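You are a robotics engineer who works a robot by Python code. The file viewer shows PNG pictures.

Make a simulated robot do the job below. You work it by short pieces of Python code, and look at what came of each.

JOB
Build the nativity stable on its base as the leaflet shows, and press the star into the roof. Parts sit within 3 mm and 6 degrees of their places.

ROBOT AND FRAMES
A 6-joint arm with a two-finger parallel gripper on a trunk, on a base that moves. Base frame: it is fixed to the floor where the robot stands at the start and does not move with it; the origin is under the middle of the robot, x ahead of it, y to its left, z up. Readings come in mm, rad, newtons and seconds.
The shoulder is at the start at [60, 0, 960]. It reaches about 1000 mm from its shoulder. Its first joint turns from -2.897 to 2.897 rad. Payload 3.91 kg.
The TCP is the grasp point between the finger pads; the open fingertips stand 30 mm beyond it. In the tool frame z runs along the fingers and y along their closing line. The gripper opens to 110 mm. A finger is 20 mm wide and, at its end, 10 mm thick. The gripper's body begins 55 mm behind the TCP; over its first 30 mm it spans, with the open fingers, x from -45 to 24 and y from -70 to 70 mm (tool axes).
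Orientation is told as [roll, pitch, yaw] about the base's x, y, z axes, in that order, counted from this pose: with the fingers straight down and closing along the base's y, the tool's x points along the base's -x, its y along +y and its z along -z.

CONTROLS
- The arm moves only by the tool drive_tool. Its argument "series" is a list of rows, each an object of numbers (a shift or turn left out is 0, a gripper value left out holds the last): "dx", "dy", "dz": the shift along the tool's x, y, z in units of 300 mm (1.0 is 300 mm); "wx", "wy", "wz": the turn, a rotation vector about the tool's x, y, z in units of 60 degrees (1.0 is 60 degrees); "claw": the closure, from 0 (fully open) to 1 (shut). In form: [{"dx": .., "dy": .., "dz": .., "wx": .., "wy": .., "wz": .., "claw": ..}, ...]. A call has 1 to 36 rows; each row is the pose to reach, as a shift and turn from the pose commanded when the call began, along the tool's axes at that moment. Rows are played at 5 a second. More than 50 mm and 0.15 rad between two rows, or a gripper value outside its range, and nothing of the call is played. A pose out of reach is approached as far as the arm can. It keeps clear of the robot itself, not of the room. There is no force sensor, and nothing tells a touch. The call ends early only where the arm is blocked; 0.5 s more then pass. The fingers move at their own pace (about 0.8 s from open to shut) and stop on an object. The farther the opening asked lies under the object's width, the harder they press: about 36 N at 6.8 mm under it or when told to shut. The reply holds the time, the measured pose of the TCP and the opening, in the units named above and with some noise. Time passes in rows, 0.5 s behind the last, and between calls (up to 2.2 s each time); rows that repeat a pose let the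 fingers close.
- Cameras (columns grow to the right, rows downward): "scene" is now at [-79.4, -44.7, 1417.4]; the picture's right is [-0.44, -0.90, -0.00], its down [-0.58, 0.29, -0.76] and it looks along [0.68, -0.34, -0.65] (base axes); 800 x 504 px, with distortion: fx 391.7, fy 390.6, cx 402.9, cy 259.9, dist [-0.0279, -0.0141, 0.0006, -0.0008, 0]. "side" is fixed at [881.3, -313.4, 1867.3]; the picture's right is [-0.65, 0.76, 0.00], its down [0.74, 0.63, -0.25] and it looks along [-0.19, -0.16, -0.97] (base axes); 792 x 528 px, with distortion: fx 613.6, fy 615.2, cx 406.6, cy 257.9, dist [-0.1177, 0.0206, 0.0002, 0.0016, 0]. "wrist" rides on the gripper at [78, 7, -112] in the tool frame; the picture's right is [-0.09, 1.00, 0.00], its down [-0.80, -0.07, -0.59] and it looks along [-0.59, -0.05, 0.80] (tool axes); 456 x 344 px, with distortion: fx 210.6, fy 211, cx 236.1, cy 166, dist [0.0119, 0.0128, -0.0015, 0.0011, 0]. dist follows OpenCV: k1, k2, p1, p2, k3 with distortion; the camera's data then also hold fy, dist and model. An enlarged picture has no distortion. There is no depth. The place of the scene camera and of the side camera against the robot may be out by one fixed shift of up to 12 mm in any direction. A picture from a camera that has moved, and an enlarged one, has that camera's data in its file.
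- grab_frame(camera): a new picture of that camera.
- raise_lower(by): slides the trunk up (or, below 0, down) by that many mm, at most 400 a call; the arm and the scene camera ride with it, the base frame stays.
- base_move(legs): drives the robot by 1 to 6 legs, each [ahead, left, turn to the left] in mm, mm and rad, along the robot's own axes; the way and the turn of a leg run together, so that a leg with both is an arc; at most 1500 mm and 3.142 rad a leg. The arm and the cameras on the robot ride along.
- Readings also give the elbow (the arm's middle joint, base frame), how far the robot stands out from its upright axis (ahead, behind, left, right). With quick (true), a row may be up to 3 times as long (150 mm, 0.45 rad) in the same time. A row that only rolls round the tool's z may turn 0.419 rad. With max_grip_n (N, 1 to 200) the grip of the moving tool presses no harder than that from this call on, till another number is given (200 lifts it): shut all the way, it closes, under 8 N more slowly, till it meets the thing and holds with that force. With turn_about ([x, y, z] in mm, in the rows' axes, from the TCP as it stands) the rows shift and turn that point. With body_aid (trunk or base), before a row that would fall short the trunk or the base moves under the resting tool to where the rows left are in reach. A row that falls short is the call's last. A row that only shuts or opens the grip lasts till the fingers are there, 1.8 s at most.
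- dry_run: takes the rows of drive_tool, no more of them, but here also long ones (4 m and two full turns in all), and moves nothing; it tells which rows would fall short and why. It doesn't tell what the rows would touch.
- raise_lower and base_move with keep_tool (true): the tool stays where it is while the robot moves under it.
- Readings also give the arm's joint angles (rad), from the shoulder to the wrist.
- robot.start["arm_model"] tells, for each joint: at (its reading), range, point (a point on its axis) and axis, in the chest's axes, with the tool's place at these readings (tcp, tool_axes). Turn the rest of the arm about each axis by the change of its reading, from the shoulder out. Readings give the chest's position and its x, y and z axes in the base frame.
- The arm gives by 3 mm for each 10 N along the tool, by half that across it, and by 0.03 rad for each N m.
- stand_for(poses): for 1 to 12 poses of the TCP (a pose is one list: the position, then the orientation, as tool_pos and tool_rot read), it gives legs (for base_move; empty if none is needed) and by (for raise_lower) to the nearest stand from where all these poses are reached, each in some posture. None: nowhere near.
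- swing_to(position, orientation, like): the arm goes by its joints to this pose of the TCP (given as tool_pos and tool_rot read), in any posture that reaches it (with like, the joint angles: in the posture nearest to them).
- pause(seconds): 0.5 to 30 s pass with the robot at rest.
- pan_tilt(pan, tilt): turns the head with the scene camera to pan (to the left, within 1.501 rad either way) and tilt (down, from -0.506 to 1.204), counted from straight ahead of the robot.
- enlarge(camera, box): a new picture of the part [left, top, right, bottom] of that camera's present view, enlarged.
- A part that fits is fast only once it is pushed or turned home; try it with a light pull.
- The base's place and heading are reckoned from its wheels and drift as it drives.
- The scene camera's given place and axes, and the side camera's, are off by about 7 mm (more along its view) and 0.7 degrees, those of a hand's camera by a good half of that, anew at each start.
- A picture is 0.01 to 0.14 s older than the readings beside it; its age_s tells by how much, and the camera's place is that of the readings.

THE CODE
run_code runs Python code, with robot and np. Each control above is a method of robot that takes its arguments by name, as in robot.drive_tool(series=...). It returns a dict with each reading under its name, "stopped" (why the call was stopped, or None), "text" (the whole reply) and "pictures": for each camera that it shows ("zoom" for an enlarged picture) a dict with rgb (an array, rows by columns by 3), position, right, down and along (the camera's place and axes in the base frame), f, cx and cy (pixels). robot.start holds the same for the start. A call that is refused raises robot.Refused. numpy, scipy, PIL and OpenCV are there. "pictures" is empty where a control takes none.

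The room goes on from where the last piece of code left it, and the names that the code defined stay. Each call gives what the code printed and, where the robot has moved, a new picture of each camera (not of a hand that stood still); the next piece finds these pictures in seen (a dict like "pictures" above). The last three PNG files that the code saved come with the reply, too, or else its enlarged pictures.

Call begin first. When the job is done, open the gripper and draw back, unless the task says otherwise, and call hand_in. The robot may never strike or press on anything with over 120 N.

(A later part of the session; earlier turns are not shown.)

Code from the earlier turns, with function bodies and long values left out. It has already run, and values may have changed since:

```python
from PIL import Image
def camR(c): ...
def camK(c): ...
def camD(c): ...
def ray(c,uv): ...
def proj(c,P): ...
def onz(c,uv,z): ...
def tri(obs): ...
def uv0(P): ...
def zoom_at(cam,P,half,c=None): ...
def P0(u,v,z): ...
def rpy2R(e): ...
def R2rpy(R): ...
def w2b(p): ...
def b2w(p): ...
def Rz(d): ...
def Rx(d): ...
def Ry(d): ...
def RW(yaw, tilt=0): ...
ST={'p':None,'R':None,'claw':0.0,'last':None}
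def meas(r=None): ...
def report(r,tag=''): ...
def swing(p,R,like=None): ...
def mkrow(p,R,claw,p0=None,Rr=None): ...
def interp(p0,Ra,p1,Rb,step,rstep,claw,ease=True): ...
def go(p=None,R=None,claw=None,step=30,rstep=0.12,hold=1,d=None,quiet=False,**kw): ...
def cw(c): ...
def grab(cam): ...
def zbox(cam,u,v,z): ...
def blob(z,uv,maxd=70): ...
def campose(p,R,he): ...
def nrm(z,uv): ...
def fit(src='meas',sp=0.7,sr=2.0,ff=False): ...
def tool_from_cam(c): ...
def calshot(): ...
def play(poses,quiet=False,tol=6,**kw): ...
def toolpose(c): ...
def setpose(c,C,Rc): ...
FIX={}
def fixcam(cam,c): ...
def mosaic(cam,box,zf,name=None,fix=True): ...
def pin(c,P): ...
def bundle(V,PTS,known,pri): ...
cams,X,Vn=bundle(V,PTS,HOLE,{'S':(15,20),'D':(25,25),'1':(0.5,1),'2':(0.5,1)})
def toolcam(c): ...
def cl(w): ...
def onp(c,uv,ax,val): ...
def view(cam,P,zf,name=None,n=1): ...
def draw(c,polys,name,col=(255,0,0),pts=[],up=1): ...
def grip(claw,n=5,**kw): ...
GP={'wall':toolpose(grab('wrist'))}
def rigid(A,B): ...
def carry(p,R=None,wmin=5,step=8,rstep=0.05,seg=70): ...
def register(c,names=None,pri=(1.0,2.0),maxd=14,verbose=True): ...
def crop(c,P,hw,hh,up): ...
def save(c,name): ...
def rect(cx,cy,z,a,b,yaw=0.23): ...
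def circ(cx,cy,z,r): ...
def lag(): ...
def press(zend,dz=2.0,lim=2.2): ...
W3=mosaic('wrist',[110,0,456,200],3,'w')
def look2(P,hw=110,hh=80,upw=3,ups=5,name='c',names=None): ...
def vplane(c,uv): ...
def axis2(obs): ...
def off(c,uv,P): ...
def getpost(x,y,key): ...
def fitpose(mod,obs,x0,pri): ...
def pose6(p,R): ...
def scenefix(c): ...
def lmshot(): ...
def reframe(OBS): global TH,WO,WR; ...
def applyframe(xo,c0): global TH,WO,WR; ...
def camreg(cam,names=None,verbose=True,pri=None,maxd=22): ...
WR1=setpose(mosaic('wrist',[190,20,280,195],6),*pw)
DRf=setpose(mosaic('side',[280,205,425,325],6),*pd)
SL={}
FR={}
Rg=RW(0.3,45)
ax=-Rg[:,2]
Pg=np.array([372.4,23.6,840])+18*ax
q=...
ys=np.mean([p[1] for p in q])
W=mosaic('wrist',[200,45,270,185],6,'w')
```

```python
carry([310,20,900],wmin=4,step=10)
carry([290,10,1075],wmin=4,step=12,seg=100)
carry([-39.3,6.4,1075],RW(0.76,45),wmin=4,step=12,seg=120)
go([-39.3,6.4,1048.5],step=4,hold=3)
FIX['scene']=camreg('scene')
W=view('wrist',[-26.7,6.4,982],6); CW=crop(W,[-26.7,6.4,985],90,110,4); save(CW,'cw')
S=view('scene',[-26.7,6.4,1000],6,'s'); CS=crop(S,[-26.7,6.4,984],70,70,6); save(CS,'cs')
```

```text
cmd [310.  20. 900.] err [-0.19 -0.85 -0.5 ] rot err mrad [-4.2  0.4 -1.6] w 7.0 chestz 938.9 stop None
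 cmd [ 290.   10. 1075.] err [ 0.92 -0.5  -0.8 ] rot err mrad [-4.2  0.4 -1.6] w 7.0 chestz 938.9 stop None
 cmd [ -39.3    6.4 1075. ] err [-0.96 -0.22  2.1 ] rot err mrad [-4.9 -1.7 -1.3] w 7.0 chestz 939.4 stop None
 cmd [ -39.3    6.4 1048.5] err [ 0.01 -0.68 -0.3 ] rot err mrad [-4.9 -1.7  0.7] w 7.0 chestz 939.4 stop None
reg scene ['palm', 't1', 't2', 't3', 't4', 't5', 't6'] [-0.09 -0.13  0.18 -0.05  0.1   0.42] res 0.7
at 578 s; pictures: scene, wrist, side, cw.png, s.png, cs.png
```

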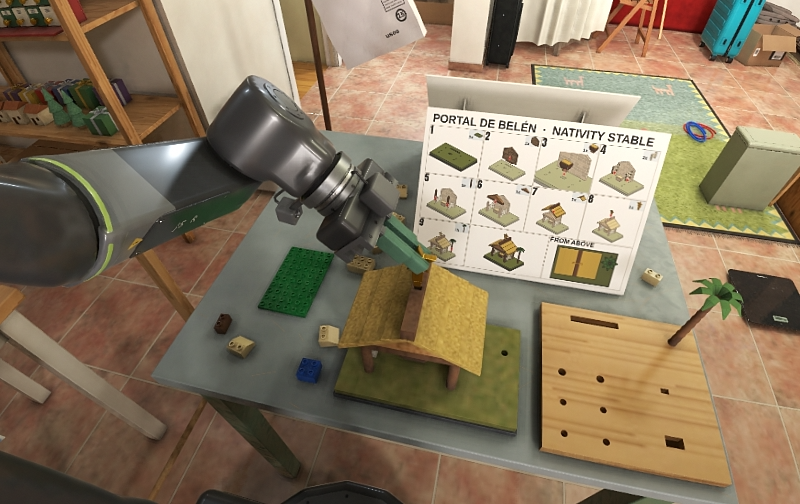

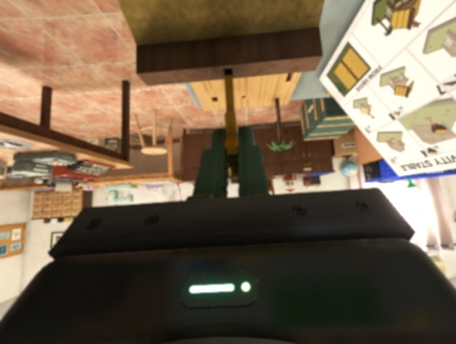

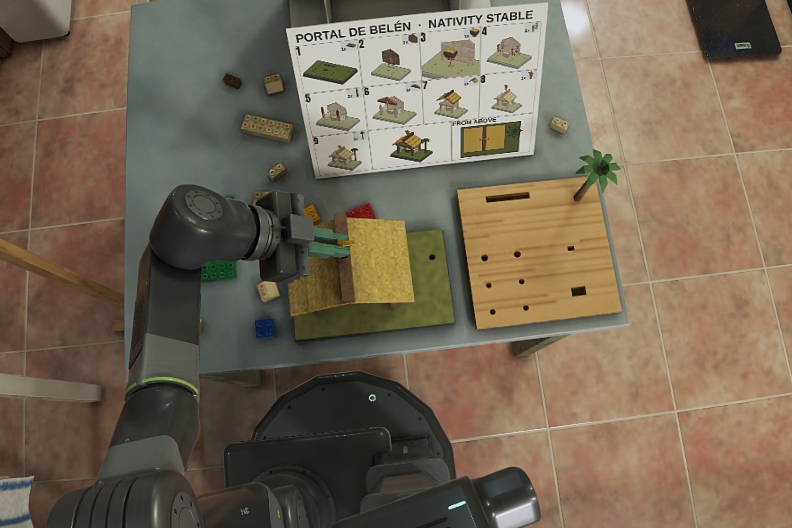

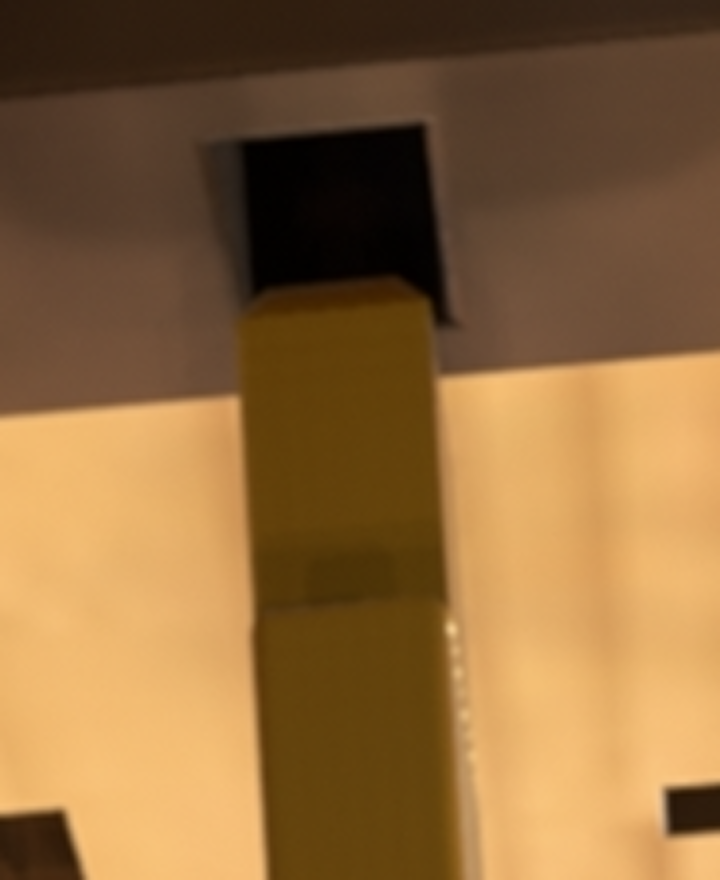

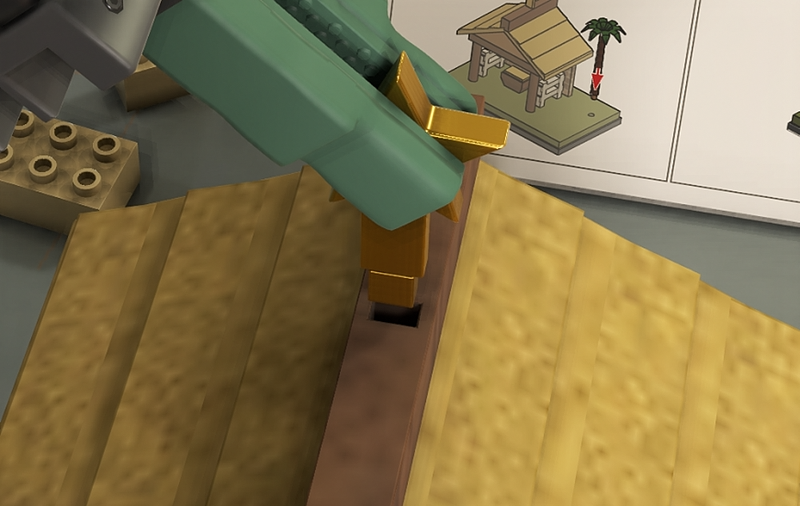

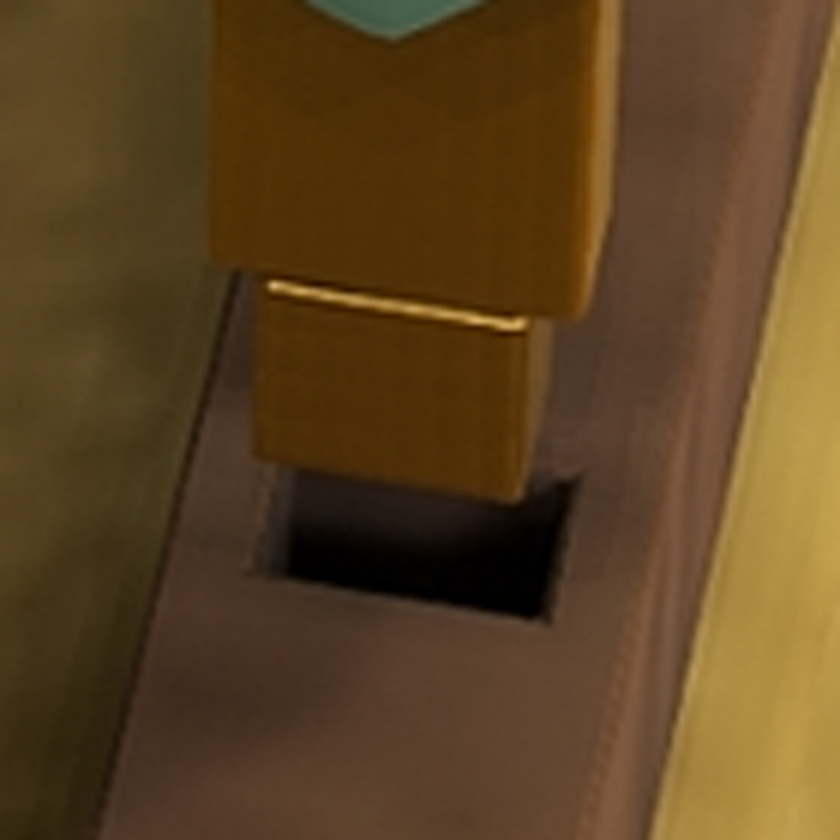

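```python
sFL,e=tri([(CW,(200,145)),(CS,(250,573))]); print('slot FL',sFL,e)
print('slot BR',tri([(CW,(457,325)),(CS,(582,477))]))
zs=sFL[2]
sw=[onz(CW,uv,zs) for uv in [(200,145),(427,123)]]; ss=[onz(CS,uv,zs) for uv in [(250,573),(552,624),(582,477)]]; print(np.array(sw),np.array(ss))
pFL,e=tri([(CW,(240,320)),(CS,(254,458))]); print('peg FL',pFL,e)
pw_=[onp(CW,uv,0,pFL[0]) for uv in [(240,320),(433,300),(258,600),(445,590)]]; ps_=[onp(CS,uv,1,pFL[1]) for uv in [(254,458),(523,501),(259,290),(531,335)]]; print(np.array(pw_),np.array(ps_))
ey=np.mean([p[1] for p in pw_[:2]])-np.mean([p[1] for p in sw]); ex=np.mean([p[0] for p in ps_[:2]])-np.mean([p[0] for p in ss[:2]]); print(ex,ey)
```

```text
slot FL [-32.47   2.36 978.35] [0.3, 0.3]
slot BR (array([-21.37,   9.58, 978.15]), [0.2, 0.2])
[[-32.77   2.17 978.35]
 [-32.89   9.16 978.35]] [[-32.38   2.65 978.35]
 [-21.03   2.81 978.35]
 [-21.28   9.7  978.35]]
peg FL [-32.53   3.24 984.26] [0.2, 0.2]
[[-32.53   3.07 984.1 ]
 [-32.53   8.98 983.98]
 [-32.53   3.13 993.27]
 [-32.53   8.78 993.45]] [[-32.42   3.24 984.59]
 [-22.37   3.24 984.9 ]
 [-32.34   3.24 994.62]
 [-22.32   3.24 994.8 ]]
-0.6883983045609519 0.36238085696049804
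at 578 s; pictures: none, as the robot has not moved
```

```python
go(d=[0.69,-0.36,-4],step=1.5,hold=3)
W=view('wrist',[-26.7,6.4,982],6); CW=crop(W,[-26.7,6.4,983],70,70,5)
S=view('scene',[-26.7,6.4,1000],6); CS=crop(S,[-26.7,6.4,983],50,50,7)
Image.fromarray(np.hstack([CW['rgb'],CS['rgb']])).save('c.png')
```

```text
cmd [ -38.61    6.04 1044.5 ] err [-0.45  0.17  1.9 ] rot err mrad [-4.9 -1.7  0.7] w 7.0 chestz 939.4 stop None
at 580 s; pictures: scene, wrist, side, c.png
```

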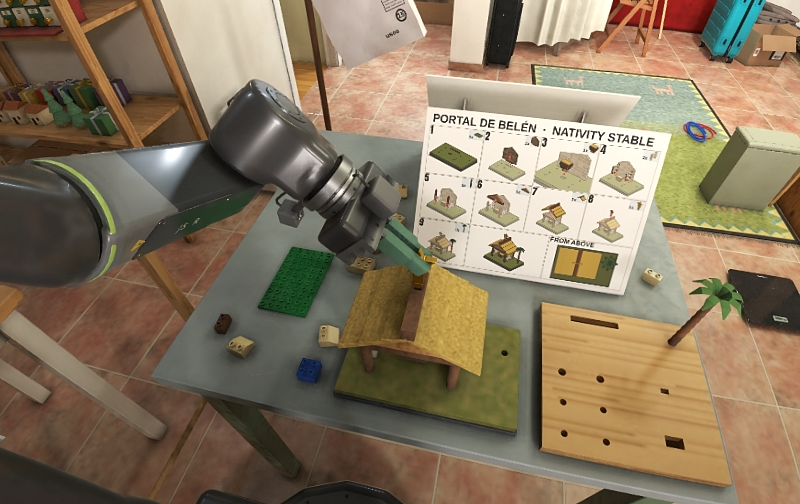

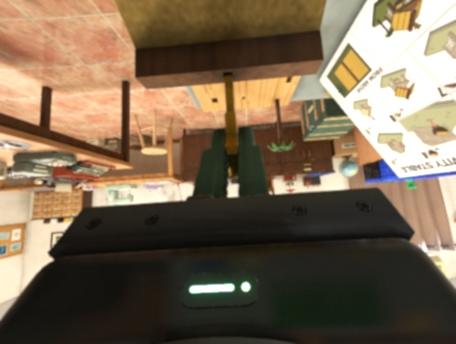

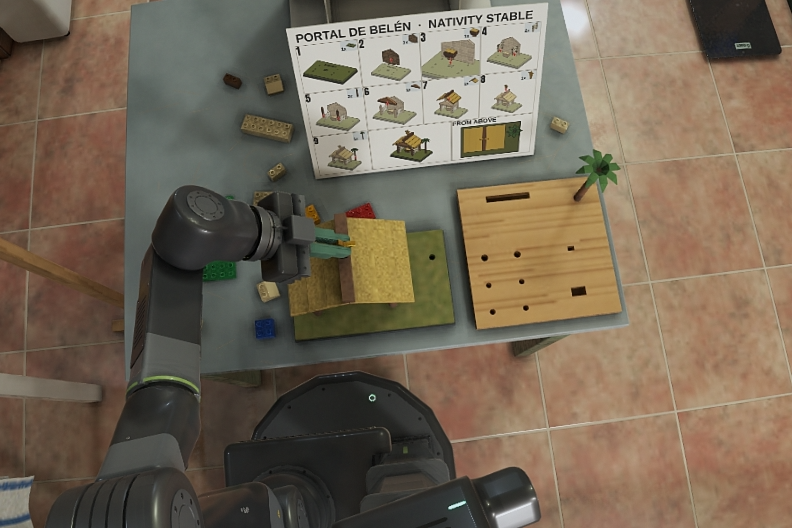

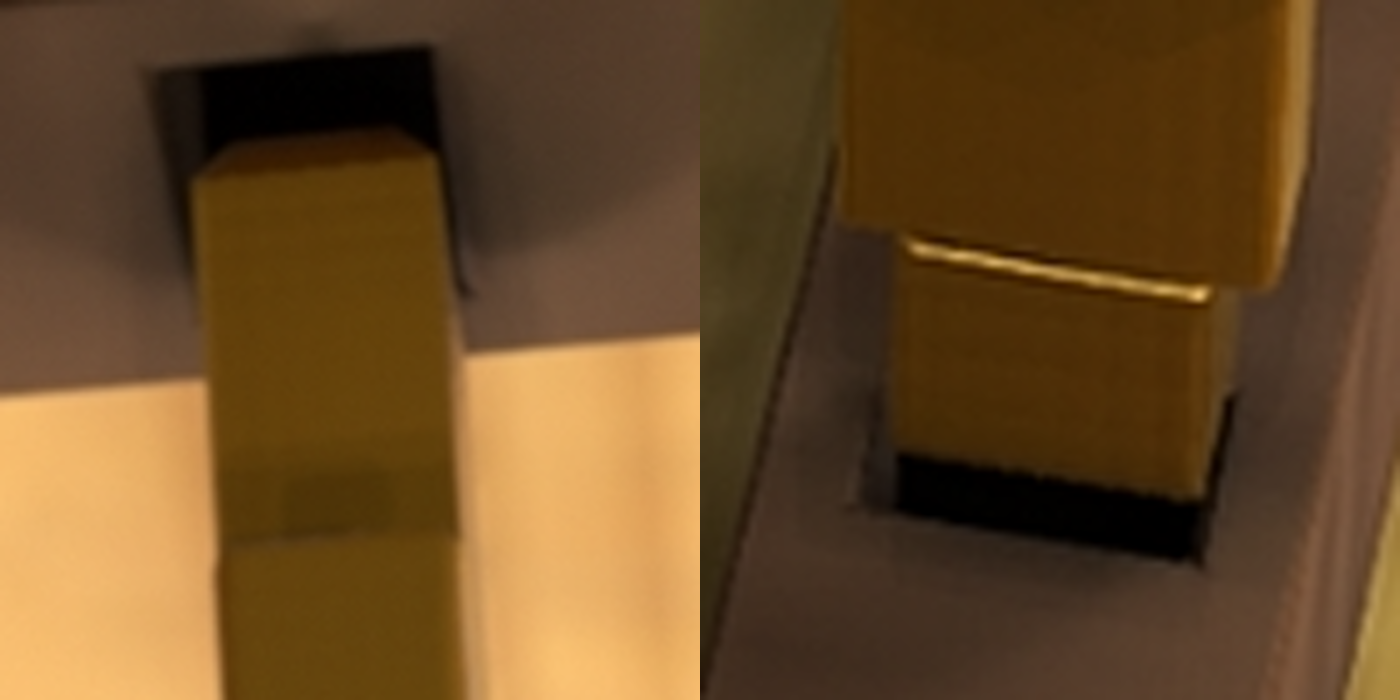

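```python
def starlook(name='c'):
    W=view('wrist',[-26.7,6.4,984],6); CW=crop(W,[-26.7,6.4,983],70,70,5)
    S=view('scene',[-26.7,6.4,1000],6); CS=crop(S,[-26.7,6.4,983],50,50,7)
    im=np.hstack([CW['rgb'],CS['rgb']]); Image.fromarray(im).save(name+'.png'); return CW,CS
go(d=[-0.1,-0.1,0],quiet=True)
ok=press(1028,dz=1.5,lim=3.0)
CW,CS=starlook()
```

```text
z 1043.0 lag [-0.65 -0.34  0.27] rot [-4. -0.  2.] w 7.0
z 1041.5 lag [-0.84 -1.29  0.3 ] rot [-4. -1.  2.] w 7.0
z 1040.0 lag [-1.05 -0.05  0.49] rot [-4. -0.  1.] w 7.0
z 1038.5 lag [-1.29 -0.73 -0.34] rot [-4. -0.  1.] w 7.0
z 1037.0 lag [-0.26 -0.7  -0.25] rot [-4.  0.  0.] w 7.0
z 1035.5 lag [-1.16 -0.29 -0.05] rot [-4. -0.  1.] w 7.0
z 1034.0 lag [ 0.01 -0.85 -0.2 ] rot [-3.  0.  1.] w 7.0
z 1032.5 lag [ 0.71 -0.69  0.15] rot [-3.  1.  2.] w 7.0
z 1031.0 lag [ 0.57 -0.8   1.64] rot [-2.  0.  2.] w 7.0
z 1029.5 lag [-1.12 -0.23  3.42] rot [-0. -2. -3.] w 7.0
resisting
at 588 s; pictures: scene, wrist, side, c.png
```

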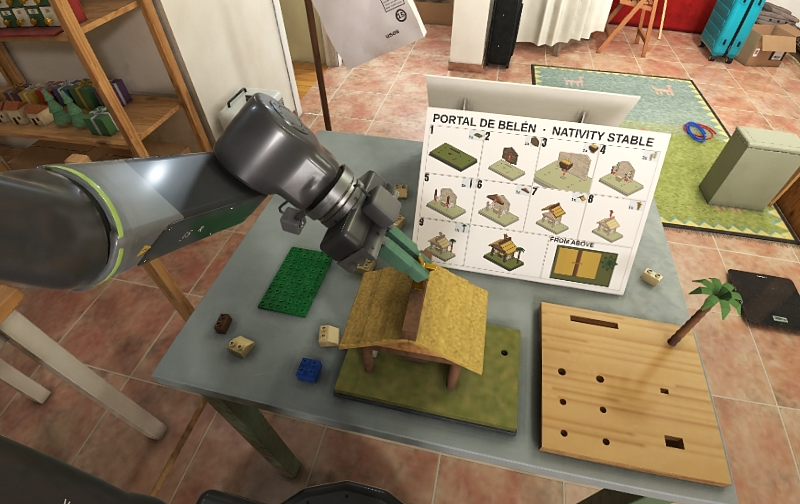

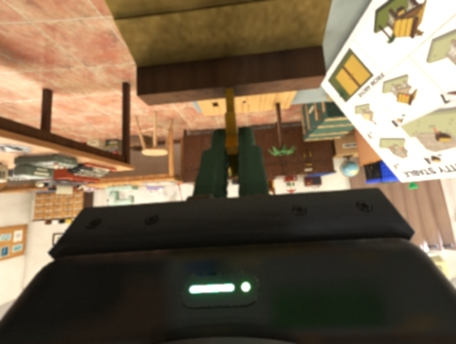

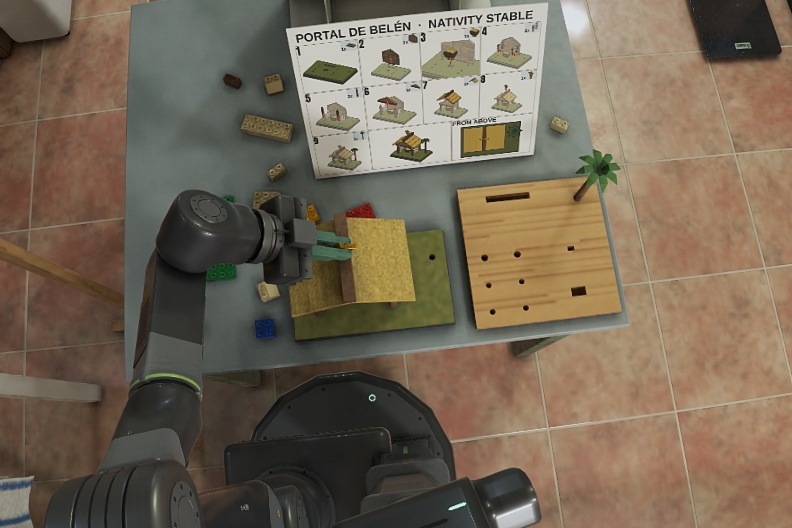

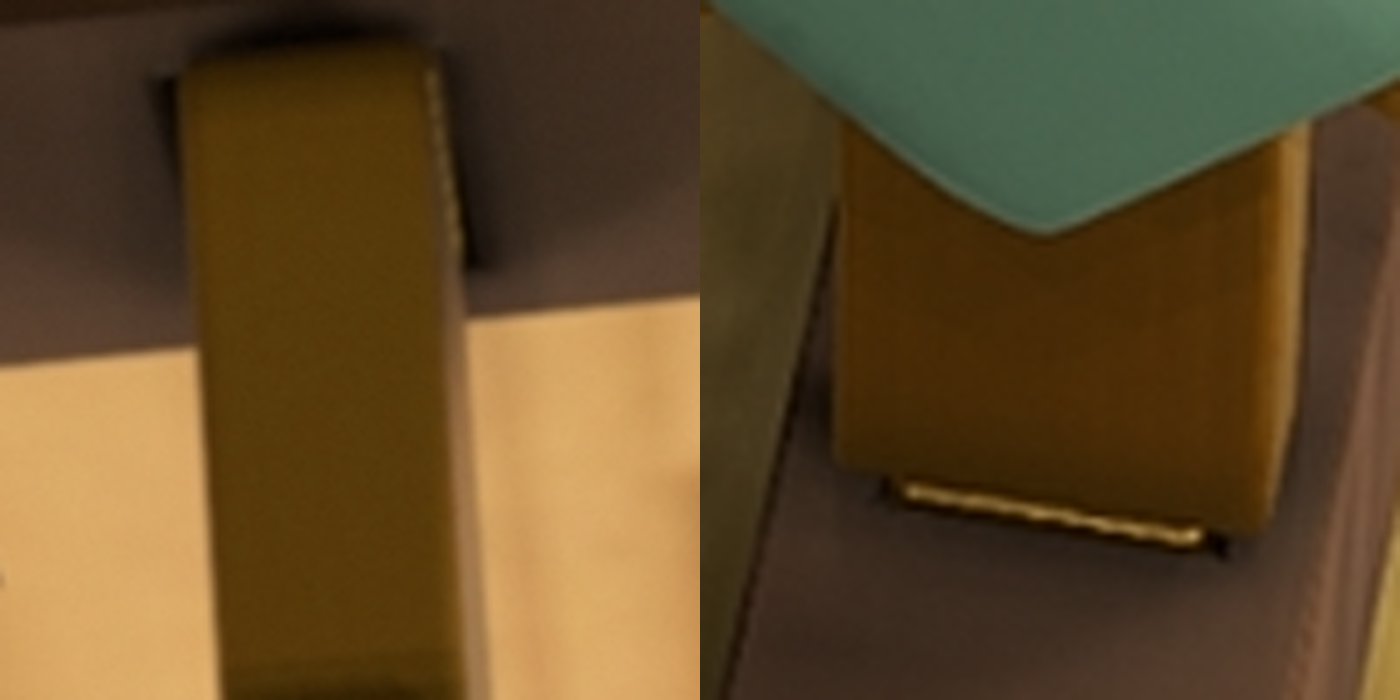

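```python
r=robot.pause(seconds=0.5); report(r,'now')
ok=press(1026.5,dz=1.5,lim=7.0)
CW1,CS1=starlook('c1')
go([ST['p'][0],ST['p'][1],1032.3],step=2,hold=2,tol=9); print(lag())
CW2,CS2=starlook('c2')
go(d=[0,0,2.7],step=1,hold=3); print(lag())
CW3,CS3=starlook('c3')
```

```text
now cmd [ -38.71    5.94 1029.5 ] err [-0.58 -0.36  4.3 ] rot err mrad [-0.7 -2.6 -4.1] w 7.0 chestz 939.3 stop None
z 1028.0 lag [-1.34  0.03  4.89] rot [ 1. -3. -4.] w 7.0
z 1026.5 lag [-1.36 -0.35  6.31] rot [ 2. -2. -4.] w 7.0
 cmd [ -38.71    5.94 1032.3 ] err [-0.3  -0.37  1.6 ] rot err mrad [-0.7 -0.6 -1.1] w 7.0 chestz 938.5 stop None
(array([-0.89, -0.17,  0.72]), array([-1.01, -0.29, -0.63]))
 cmd [ -38.71    5.94 1035.  ] err [ 0.46 -0.75 -0.1 ] rot err mrad [-4.9 -0.7  0.7] w 7.0 chestz 938.5 stop None
(array([ 0.03, -0.81,  0.04]), array([-4.31, -1.17,  0.74]))
at 593 s; pictures: scene, wrist, side, c1.png, c2.png, c3.png
```

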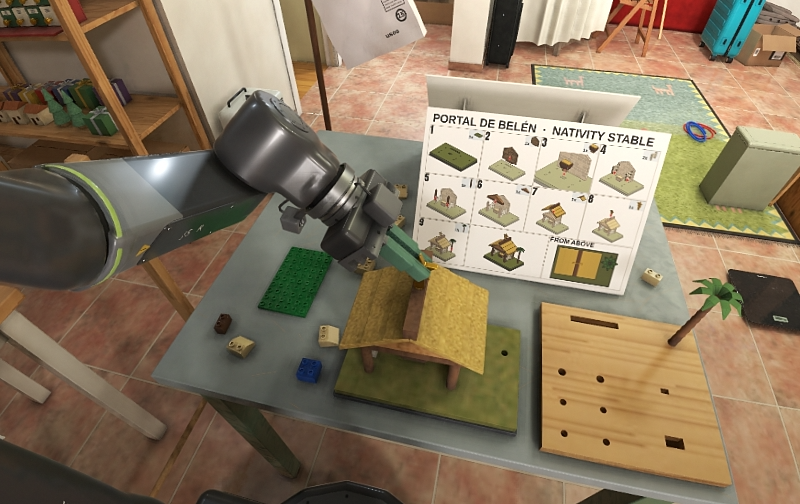

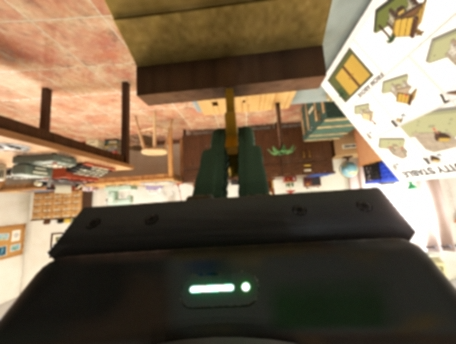

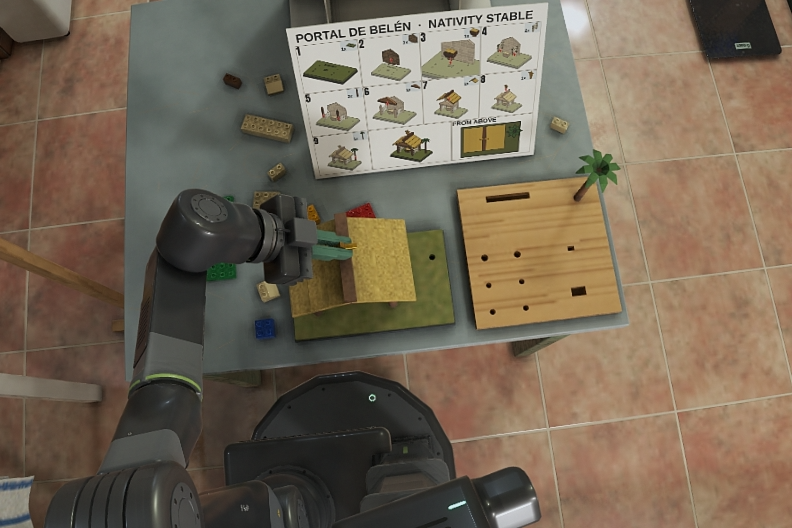

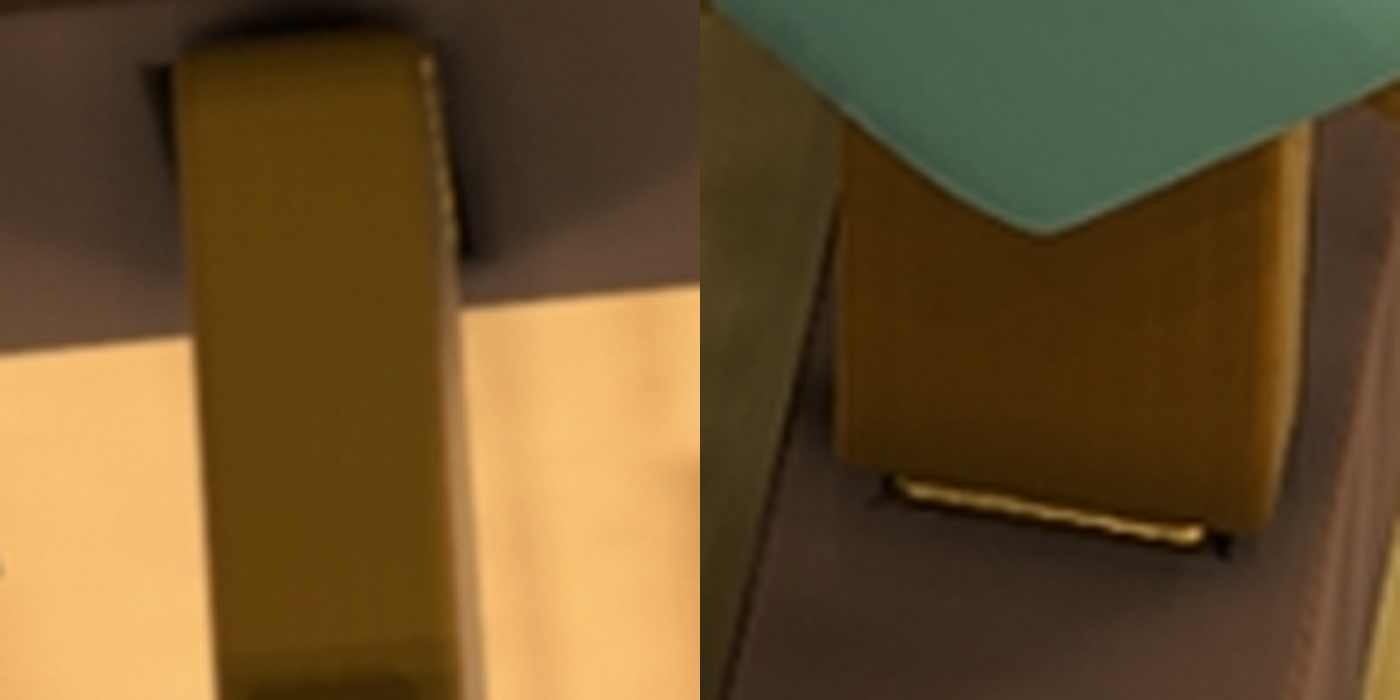

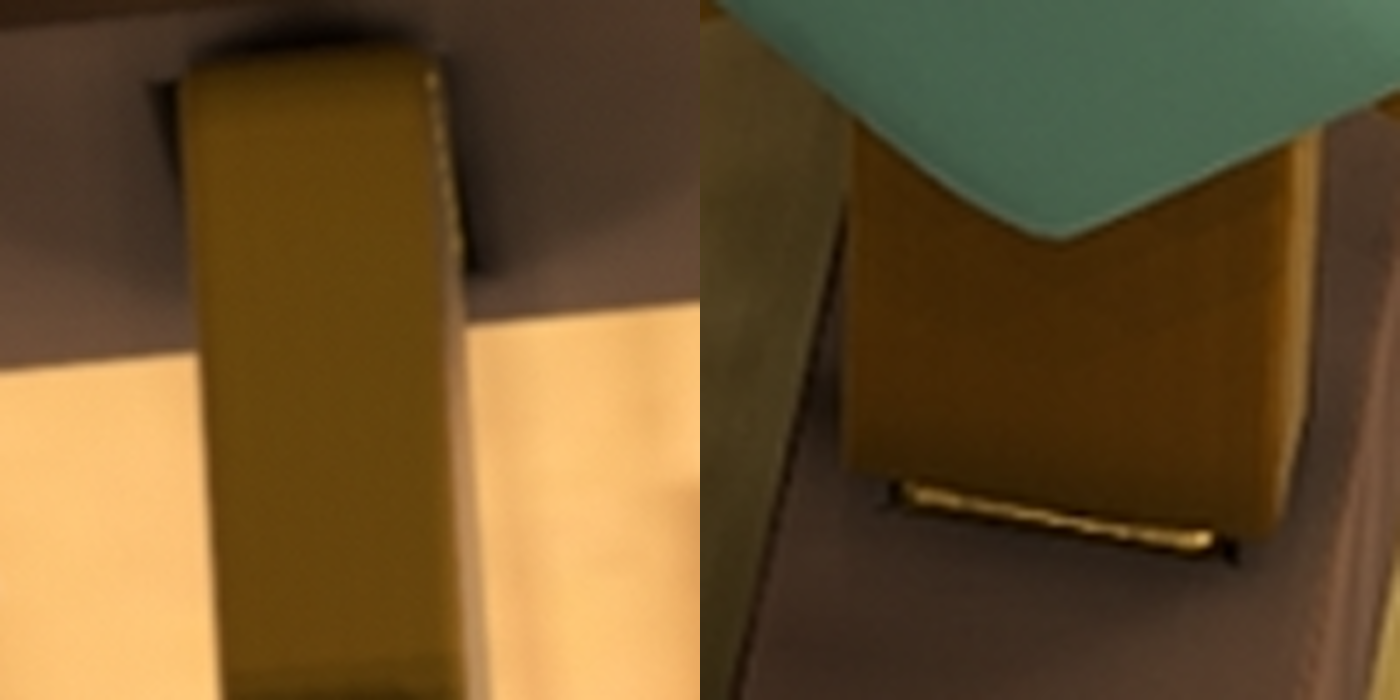

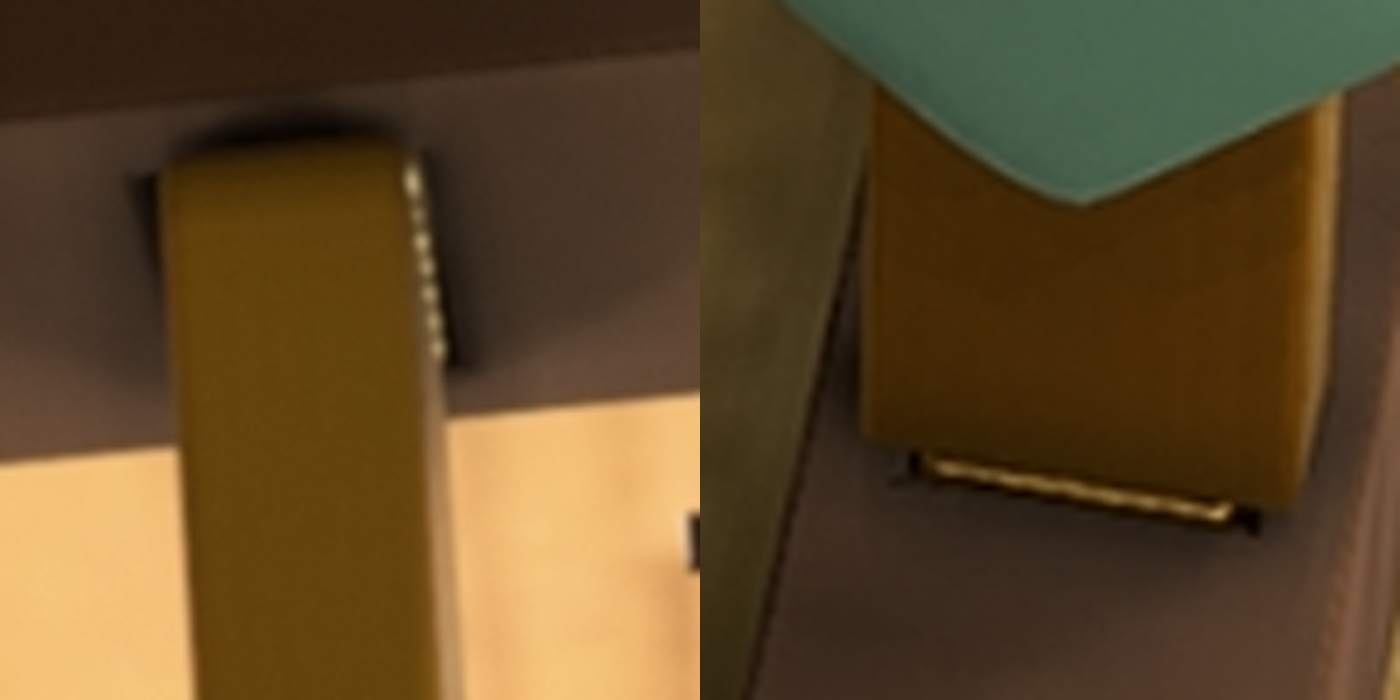

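```python
FIX['scene']=camreg('scene'); FIX['side']=camreg('side')
Dq=mosaic('side',[280,205,425,325],6,'d'); Sq=mosaic('scene',[335,255,495,385],6,'s')
```

```text
reg scene ['palm', 't1', 't2', 't3', 't4', 't5', 't6'] [ 0.03 -0.03 -0.03  0.04 -0.08  0.19] res 0.6
reg side ['palm', 't1', 't2', 't3', 't4', 't5', 't6'] [ 0.05  0.04  0.   -0.06  0.04  0.07] res 0.3
at 593 s; pictures: d.png, s.png
```

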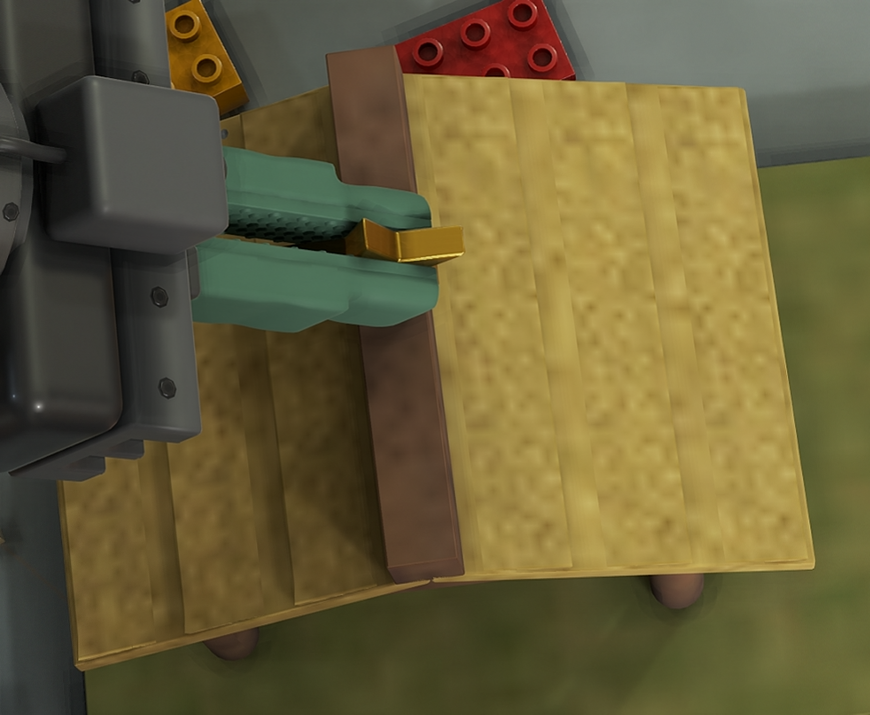

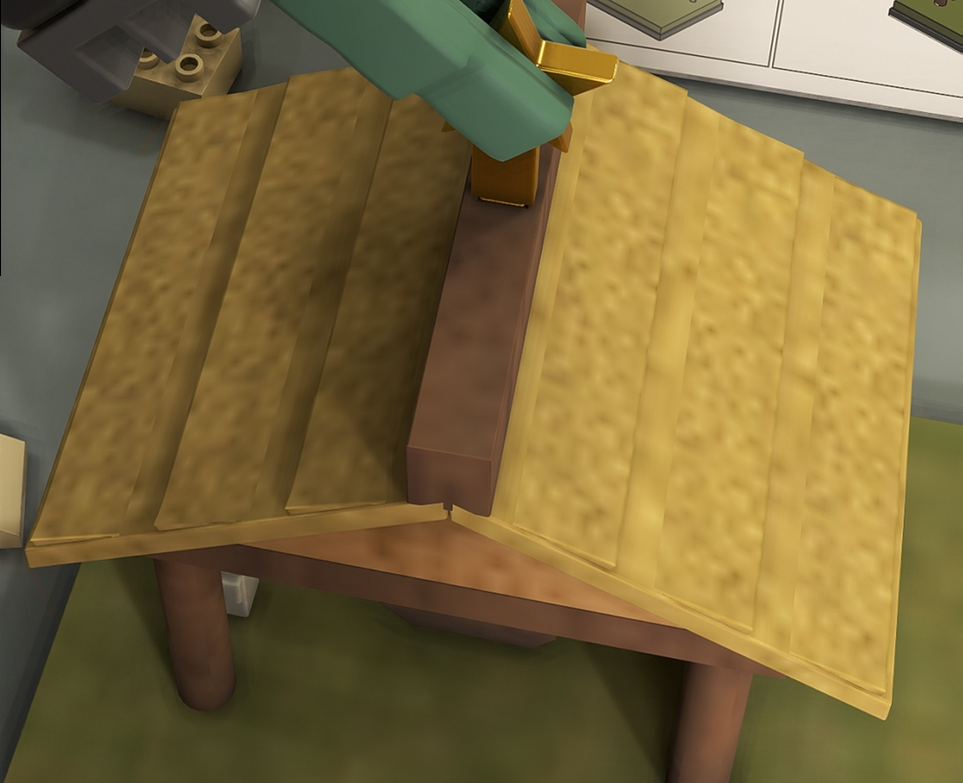

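```python
for n,a,b in [('rFL',(387,566),(407,447)),('rFR',(457,559),(491,460)),('eFR',(814,565),(890,702)),('eBR',(744,88),(921,222)),('eFL',(76,663),(26,547))]:
    print(n,tri([(Dq,a),(Sq,b)]))
zr=980.2
rr=[onz(Dq,uv,zr) for uv in [(387,566),(457,559),(327,54),(394,45)]]; print(np.array(rr))
f_=(rr[0]+rr[1])/2; b_=(rr[2]+rr[3])/2; print('centre',(f_+b_)/2,'yaw',np.degrees(np.arctan2(f_[0]-b_[0],b_[1]-f_[1])))
print('tool',toolpose(grab('wrist'))[0], ST['p'])
```

```text
rFL (array([-31.59, -61.84, 980.42]), [0.0, 0.0])
rFR (array([-14.  , -62.44, 982.85]), [0.0, 0.0])
eFR (array([ 76.35, -60.42, 910.67]), [0.1, 0.1])
eBR (array([ 72.25,  76.88, 904.64]), [0.2, 0.2])
eFL (array([-122.41,  -64.98,  907.61]), [0.2, 0.2])
[[-31.62 -61.8  980.2 ]
 [-14.17 -61.93 980.2 ]
 [-35.82  73.27 980.2 ]
 [-18.45  73.83 980.2 ]]
centre [-25.02   5.84 980.2 ] yaw 1.7924816184966132
tool [ -38.68    5.13 1035.04] [ -38.71    5.94 1035.  ]
at 593 s; pictures: none, as the robot has not moved
```

```python
def turn_about(c,deg,d,**kw):
    c=np.array(c,float); p=c+Rz(deg)@(ST['p']-c)+np.array(d,float); return go(p,Rz(deg)@ST['R'],**kw)
turn_about([-25.0,5.85,1035],-1.55,[-2.0,1.0,0.5],step=1,rstep=0.01,hold=3)
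Dq=mosaic('side',[280,205,425,325],6,'d')
```

```text
cmd [ -40.7     7.31 1035.5 ] err [ 1.9   0.09 -1.5 ] rot err mrad [-6.4  1.5  4.3] w 7.0 chestz 938.5 stop None
at 595 s; pictures: scene, wrist, side, d.png
```

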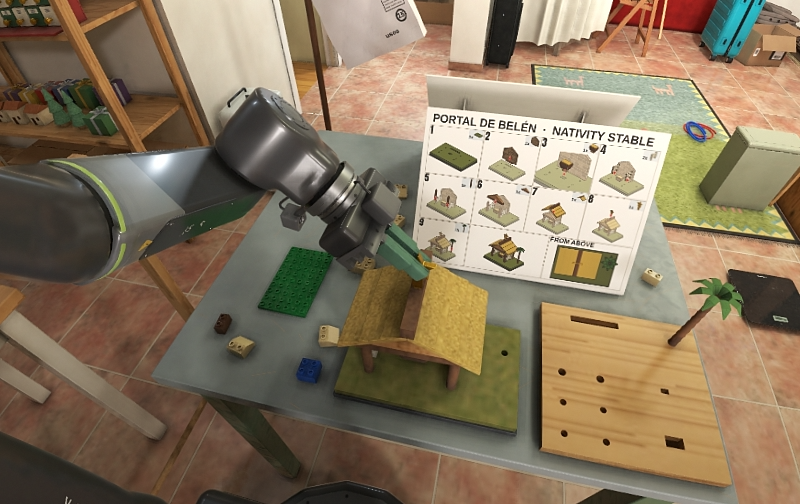

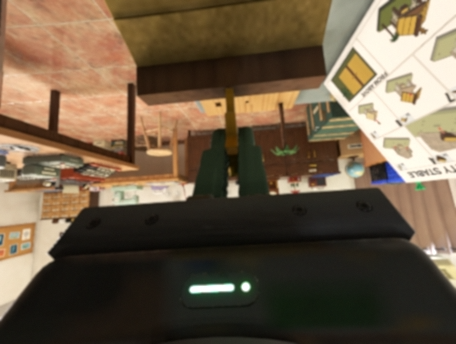

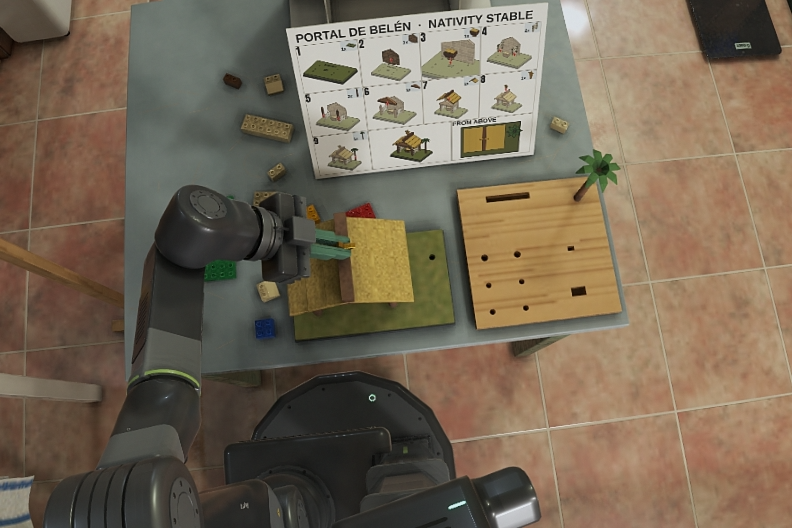

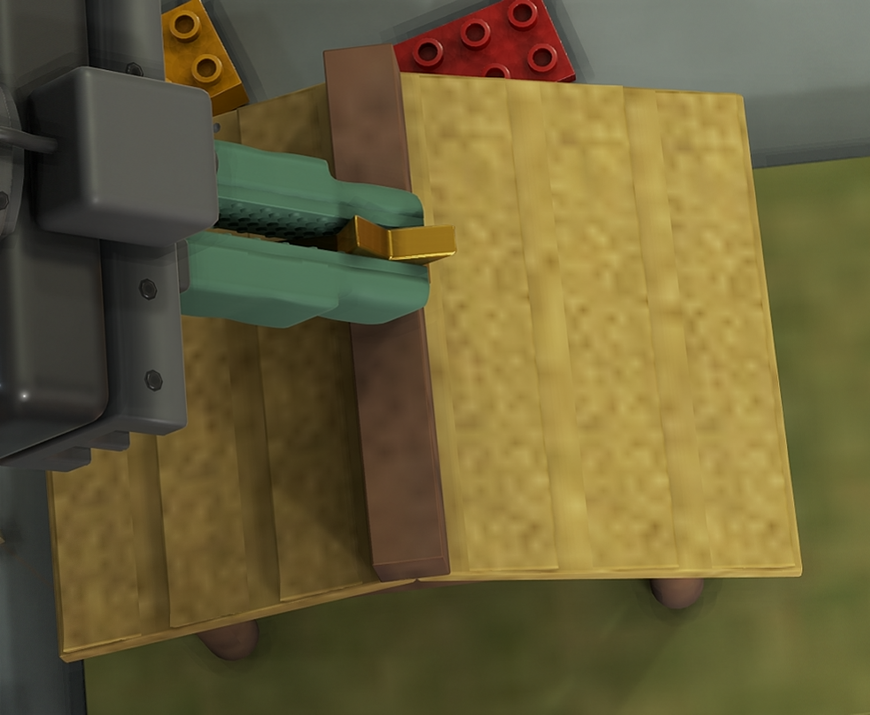

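```python
def ridgepose(D,uvs,zr):
    rr=[onz(D,uv,zr) for uv in uvs]
    f_=(rr[0]+rr[1])/2; b_=(rr[2]+rr[3])/2; c=(f_+b_)/2; y=np.degrees(np.arctan2(f_[0]-b_[0],b_[1]-f_[1])); print('centre',c,'yaw',y); return c,y
c_r,y_r=ridgepose(Dq,[(373,566),(442,557),(324,51),(392,44)],980.5)
d=np.clip(np.array([-27.2,7.0])-c_r[:2],-1,1)
turn_about(np.r_[c_r[:2],1035],float(np.clip(0.23-y_r,-0.6,0.6)),[d[0],d[1],0],step=1,rstep=0.01,hold=2)
press(1031.8,dz=1.2,lim=2.0)
go(d=[0,0,0.7],step=1,hold=1)
grip(cl(26),5)
go(d=-ST['R'][:,2]*60,step=8)
go([-240,-40,1120],step=20,quiet=True)
go([-300,-40,1120],RW(60),step=25,hold=2)
FIX['scene']=camreg('scene'); FIX['side']=camreg('side')
Dq=mosaic('side',[280,205,425,325],6,'d'); Sq=mosaic('scene',[330,235,525,420],6,'s')
```

```text
centre [-27.07   6.39 980.5 ] yaw 0.5390060445285887
 cmd [ -40.82    8.   1035.5 ] err [ 1.46 -0.29 -0.7 ] rot err mrad [-1.4  1.4  1.7] w 7.0 chestz 938.5 stop None
z 1034.3 lag [-0.51  0.3  -0.01] rot [-1.  0.  3.] w 7.0
z 1033.1 lag [0.07 0.73 0.54] rot [-3. -4.  4.] w 7.0
z 1031.9 lag [-0.1   0.7   1.31] rot [-1. -5.  5.] w 7.0
z 1031.8 lag [-0.04  0.49  1.41] rot [ 0. -5.  3.] w 7.0
 cmd [ -40.82    8.   1032.5 ] err [-0.13  0.54 -0.3 ] rot err mrad [-0.8 -4.6  1.4] w 7.0 chestz 938.5 stop None
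 cmd [ -40.82    8.   1032.5 ] err [ 0.48 -0.26 -0.4 ] rot err mrad [-3.5  3.5  3.6] w 26.2 chestz 938.5 stop None
 cmd [ -83.24    8.81 1074.93] err [ 0.18 -0.38 -0.03] rot err mrad [-3.5  3.5  3.6] w 26.2 chestz 938.5 stop None
 cmd [-300.  -40. 1120.] err [-0.18  0.05  0.2 ] rot err mrad [-0.8 -5.3 -2.1] w 26.2 chestz 938.5 stop None
reg scene ['palm', 't1', 't2', 't3', 't4', 't5', 't6'] [-0.23 -0.25  0.26  0.02  0.18 -0.2 ] res 0.7
reg side ['palm', 't1', 't2', 't3', 't4', 't5', 't6'] [ 0.05  0.05 -0.04 -0.04  0.03 -0.01] res 0.3
at 610 s; pictures: scene, wrist, side, d.png, s.png
```

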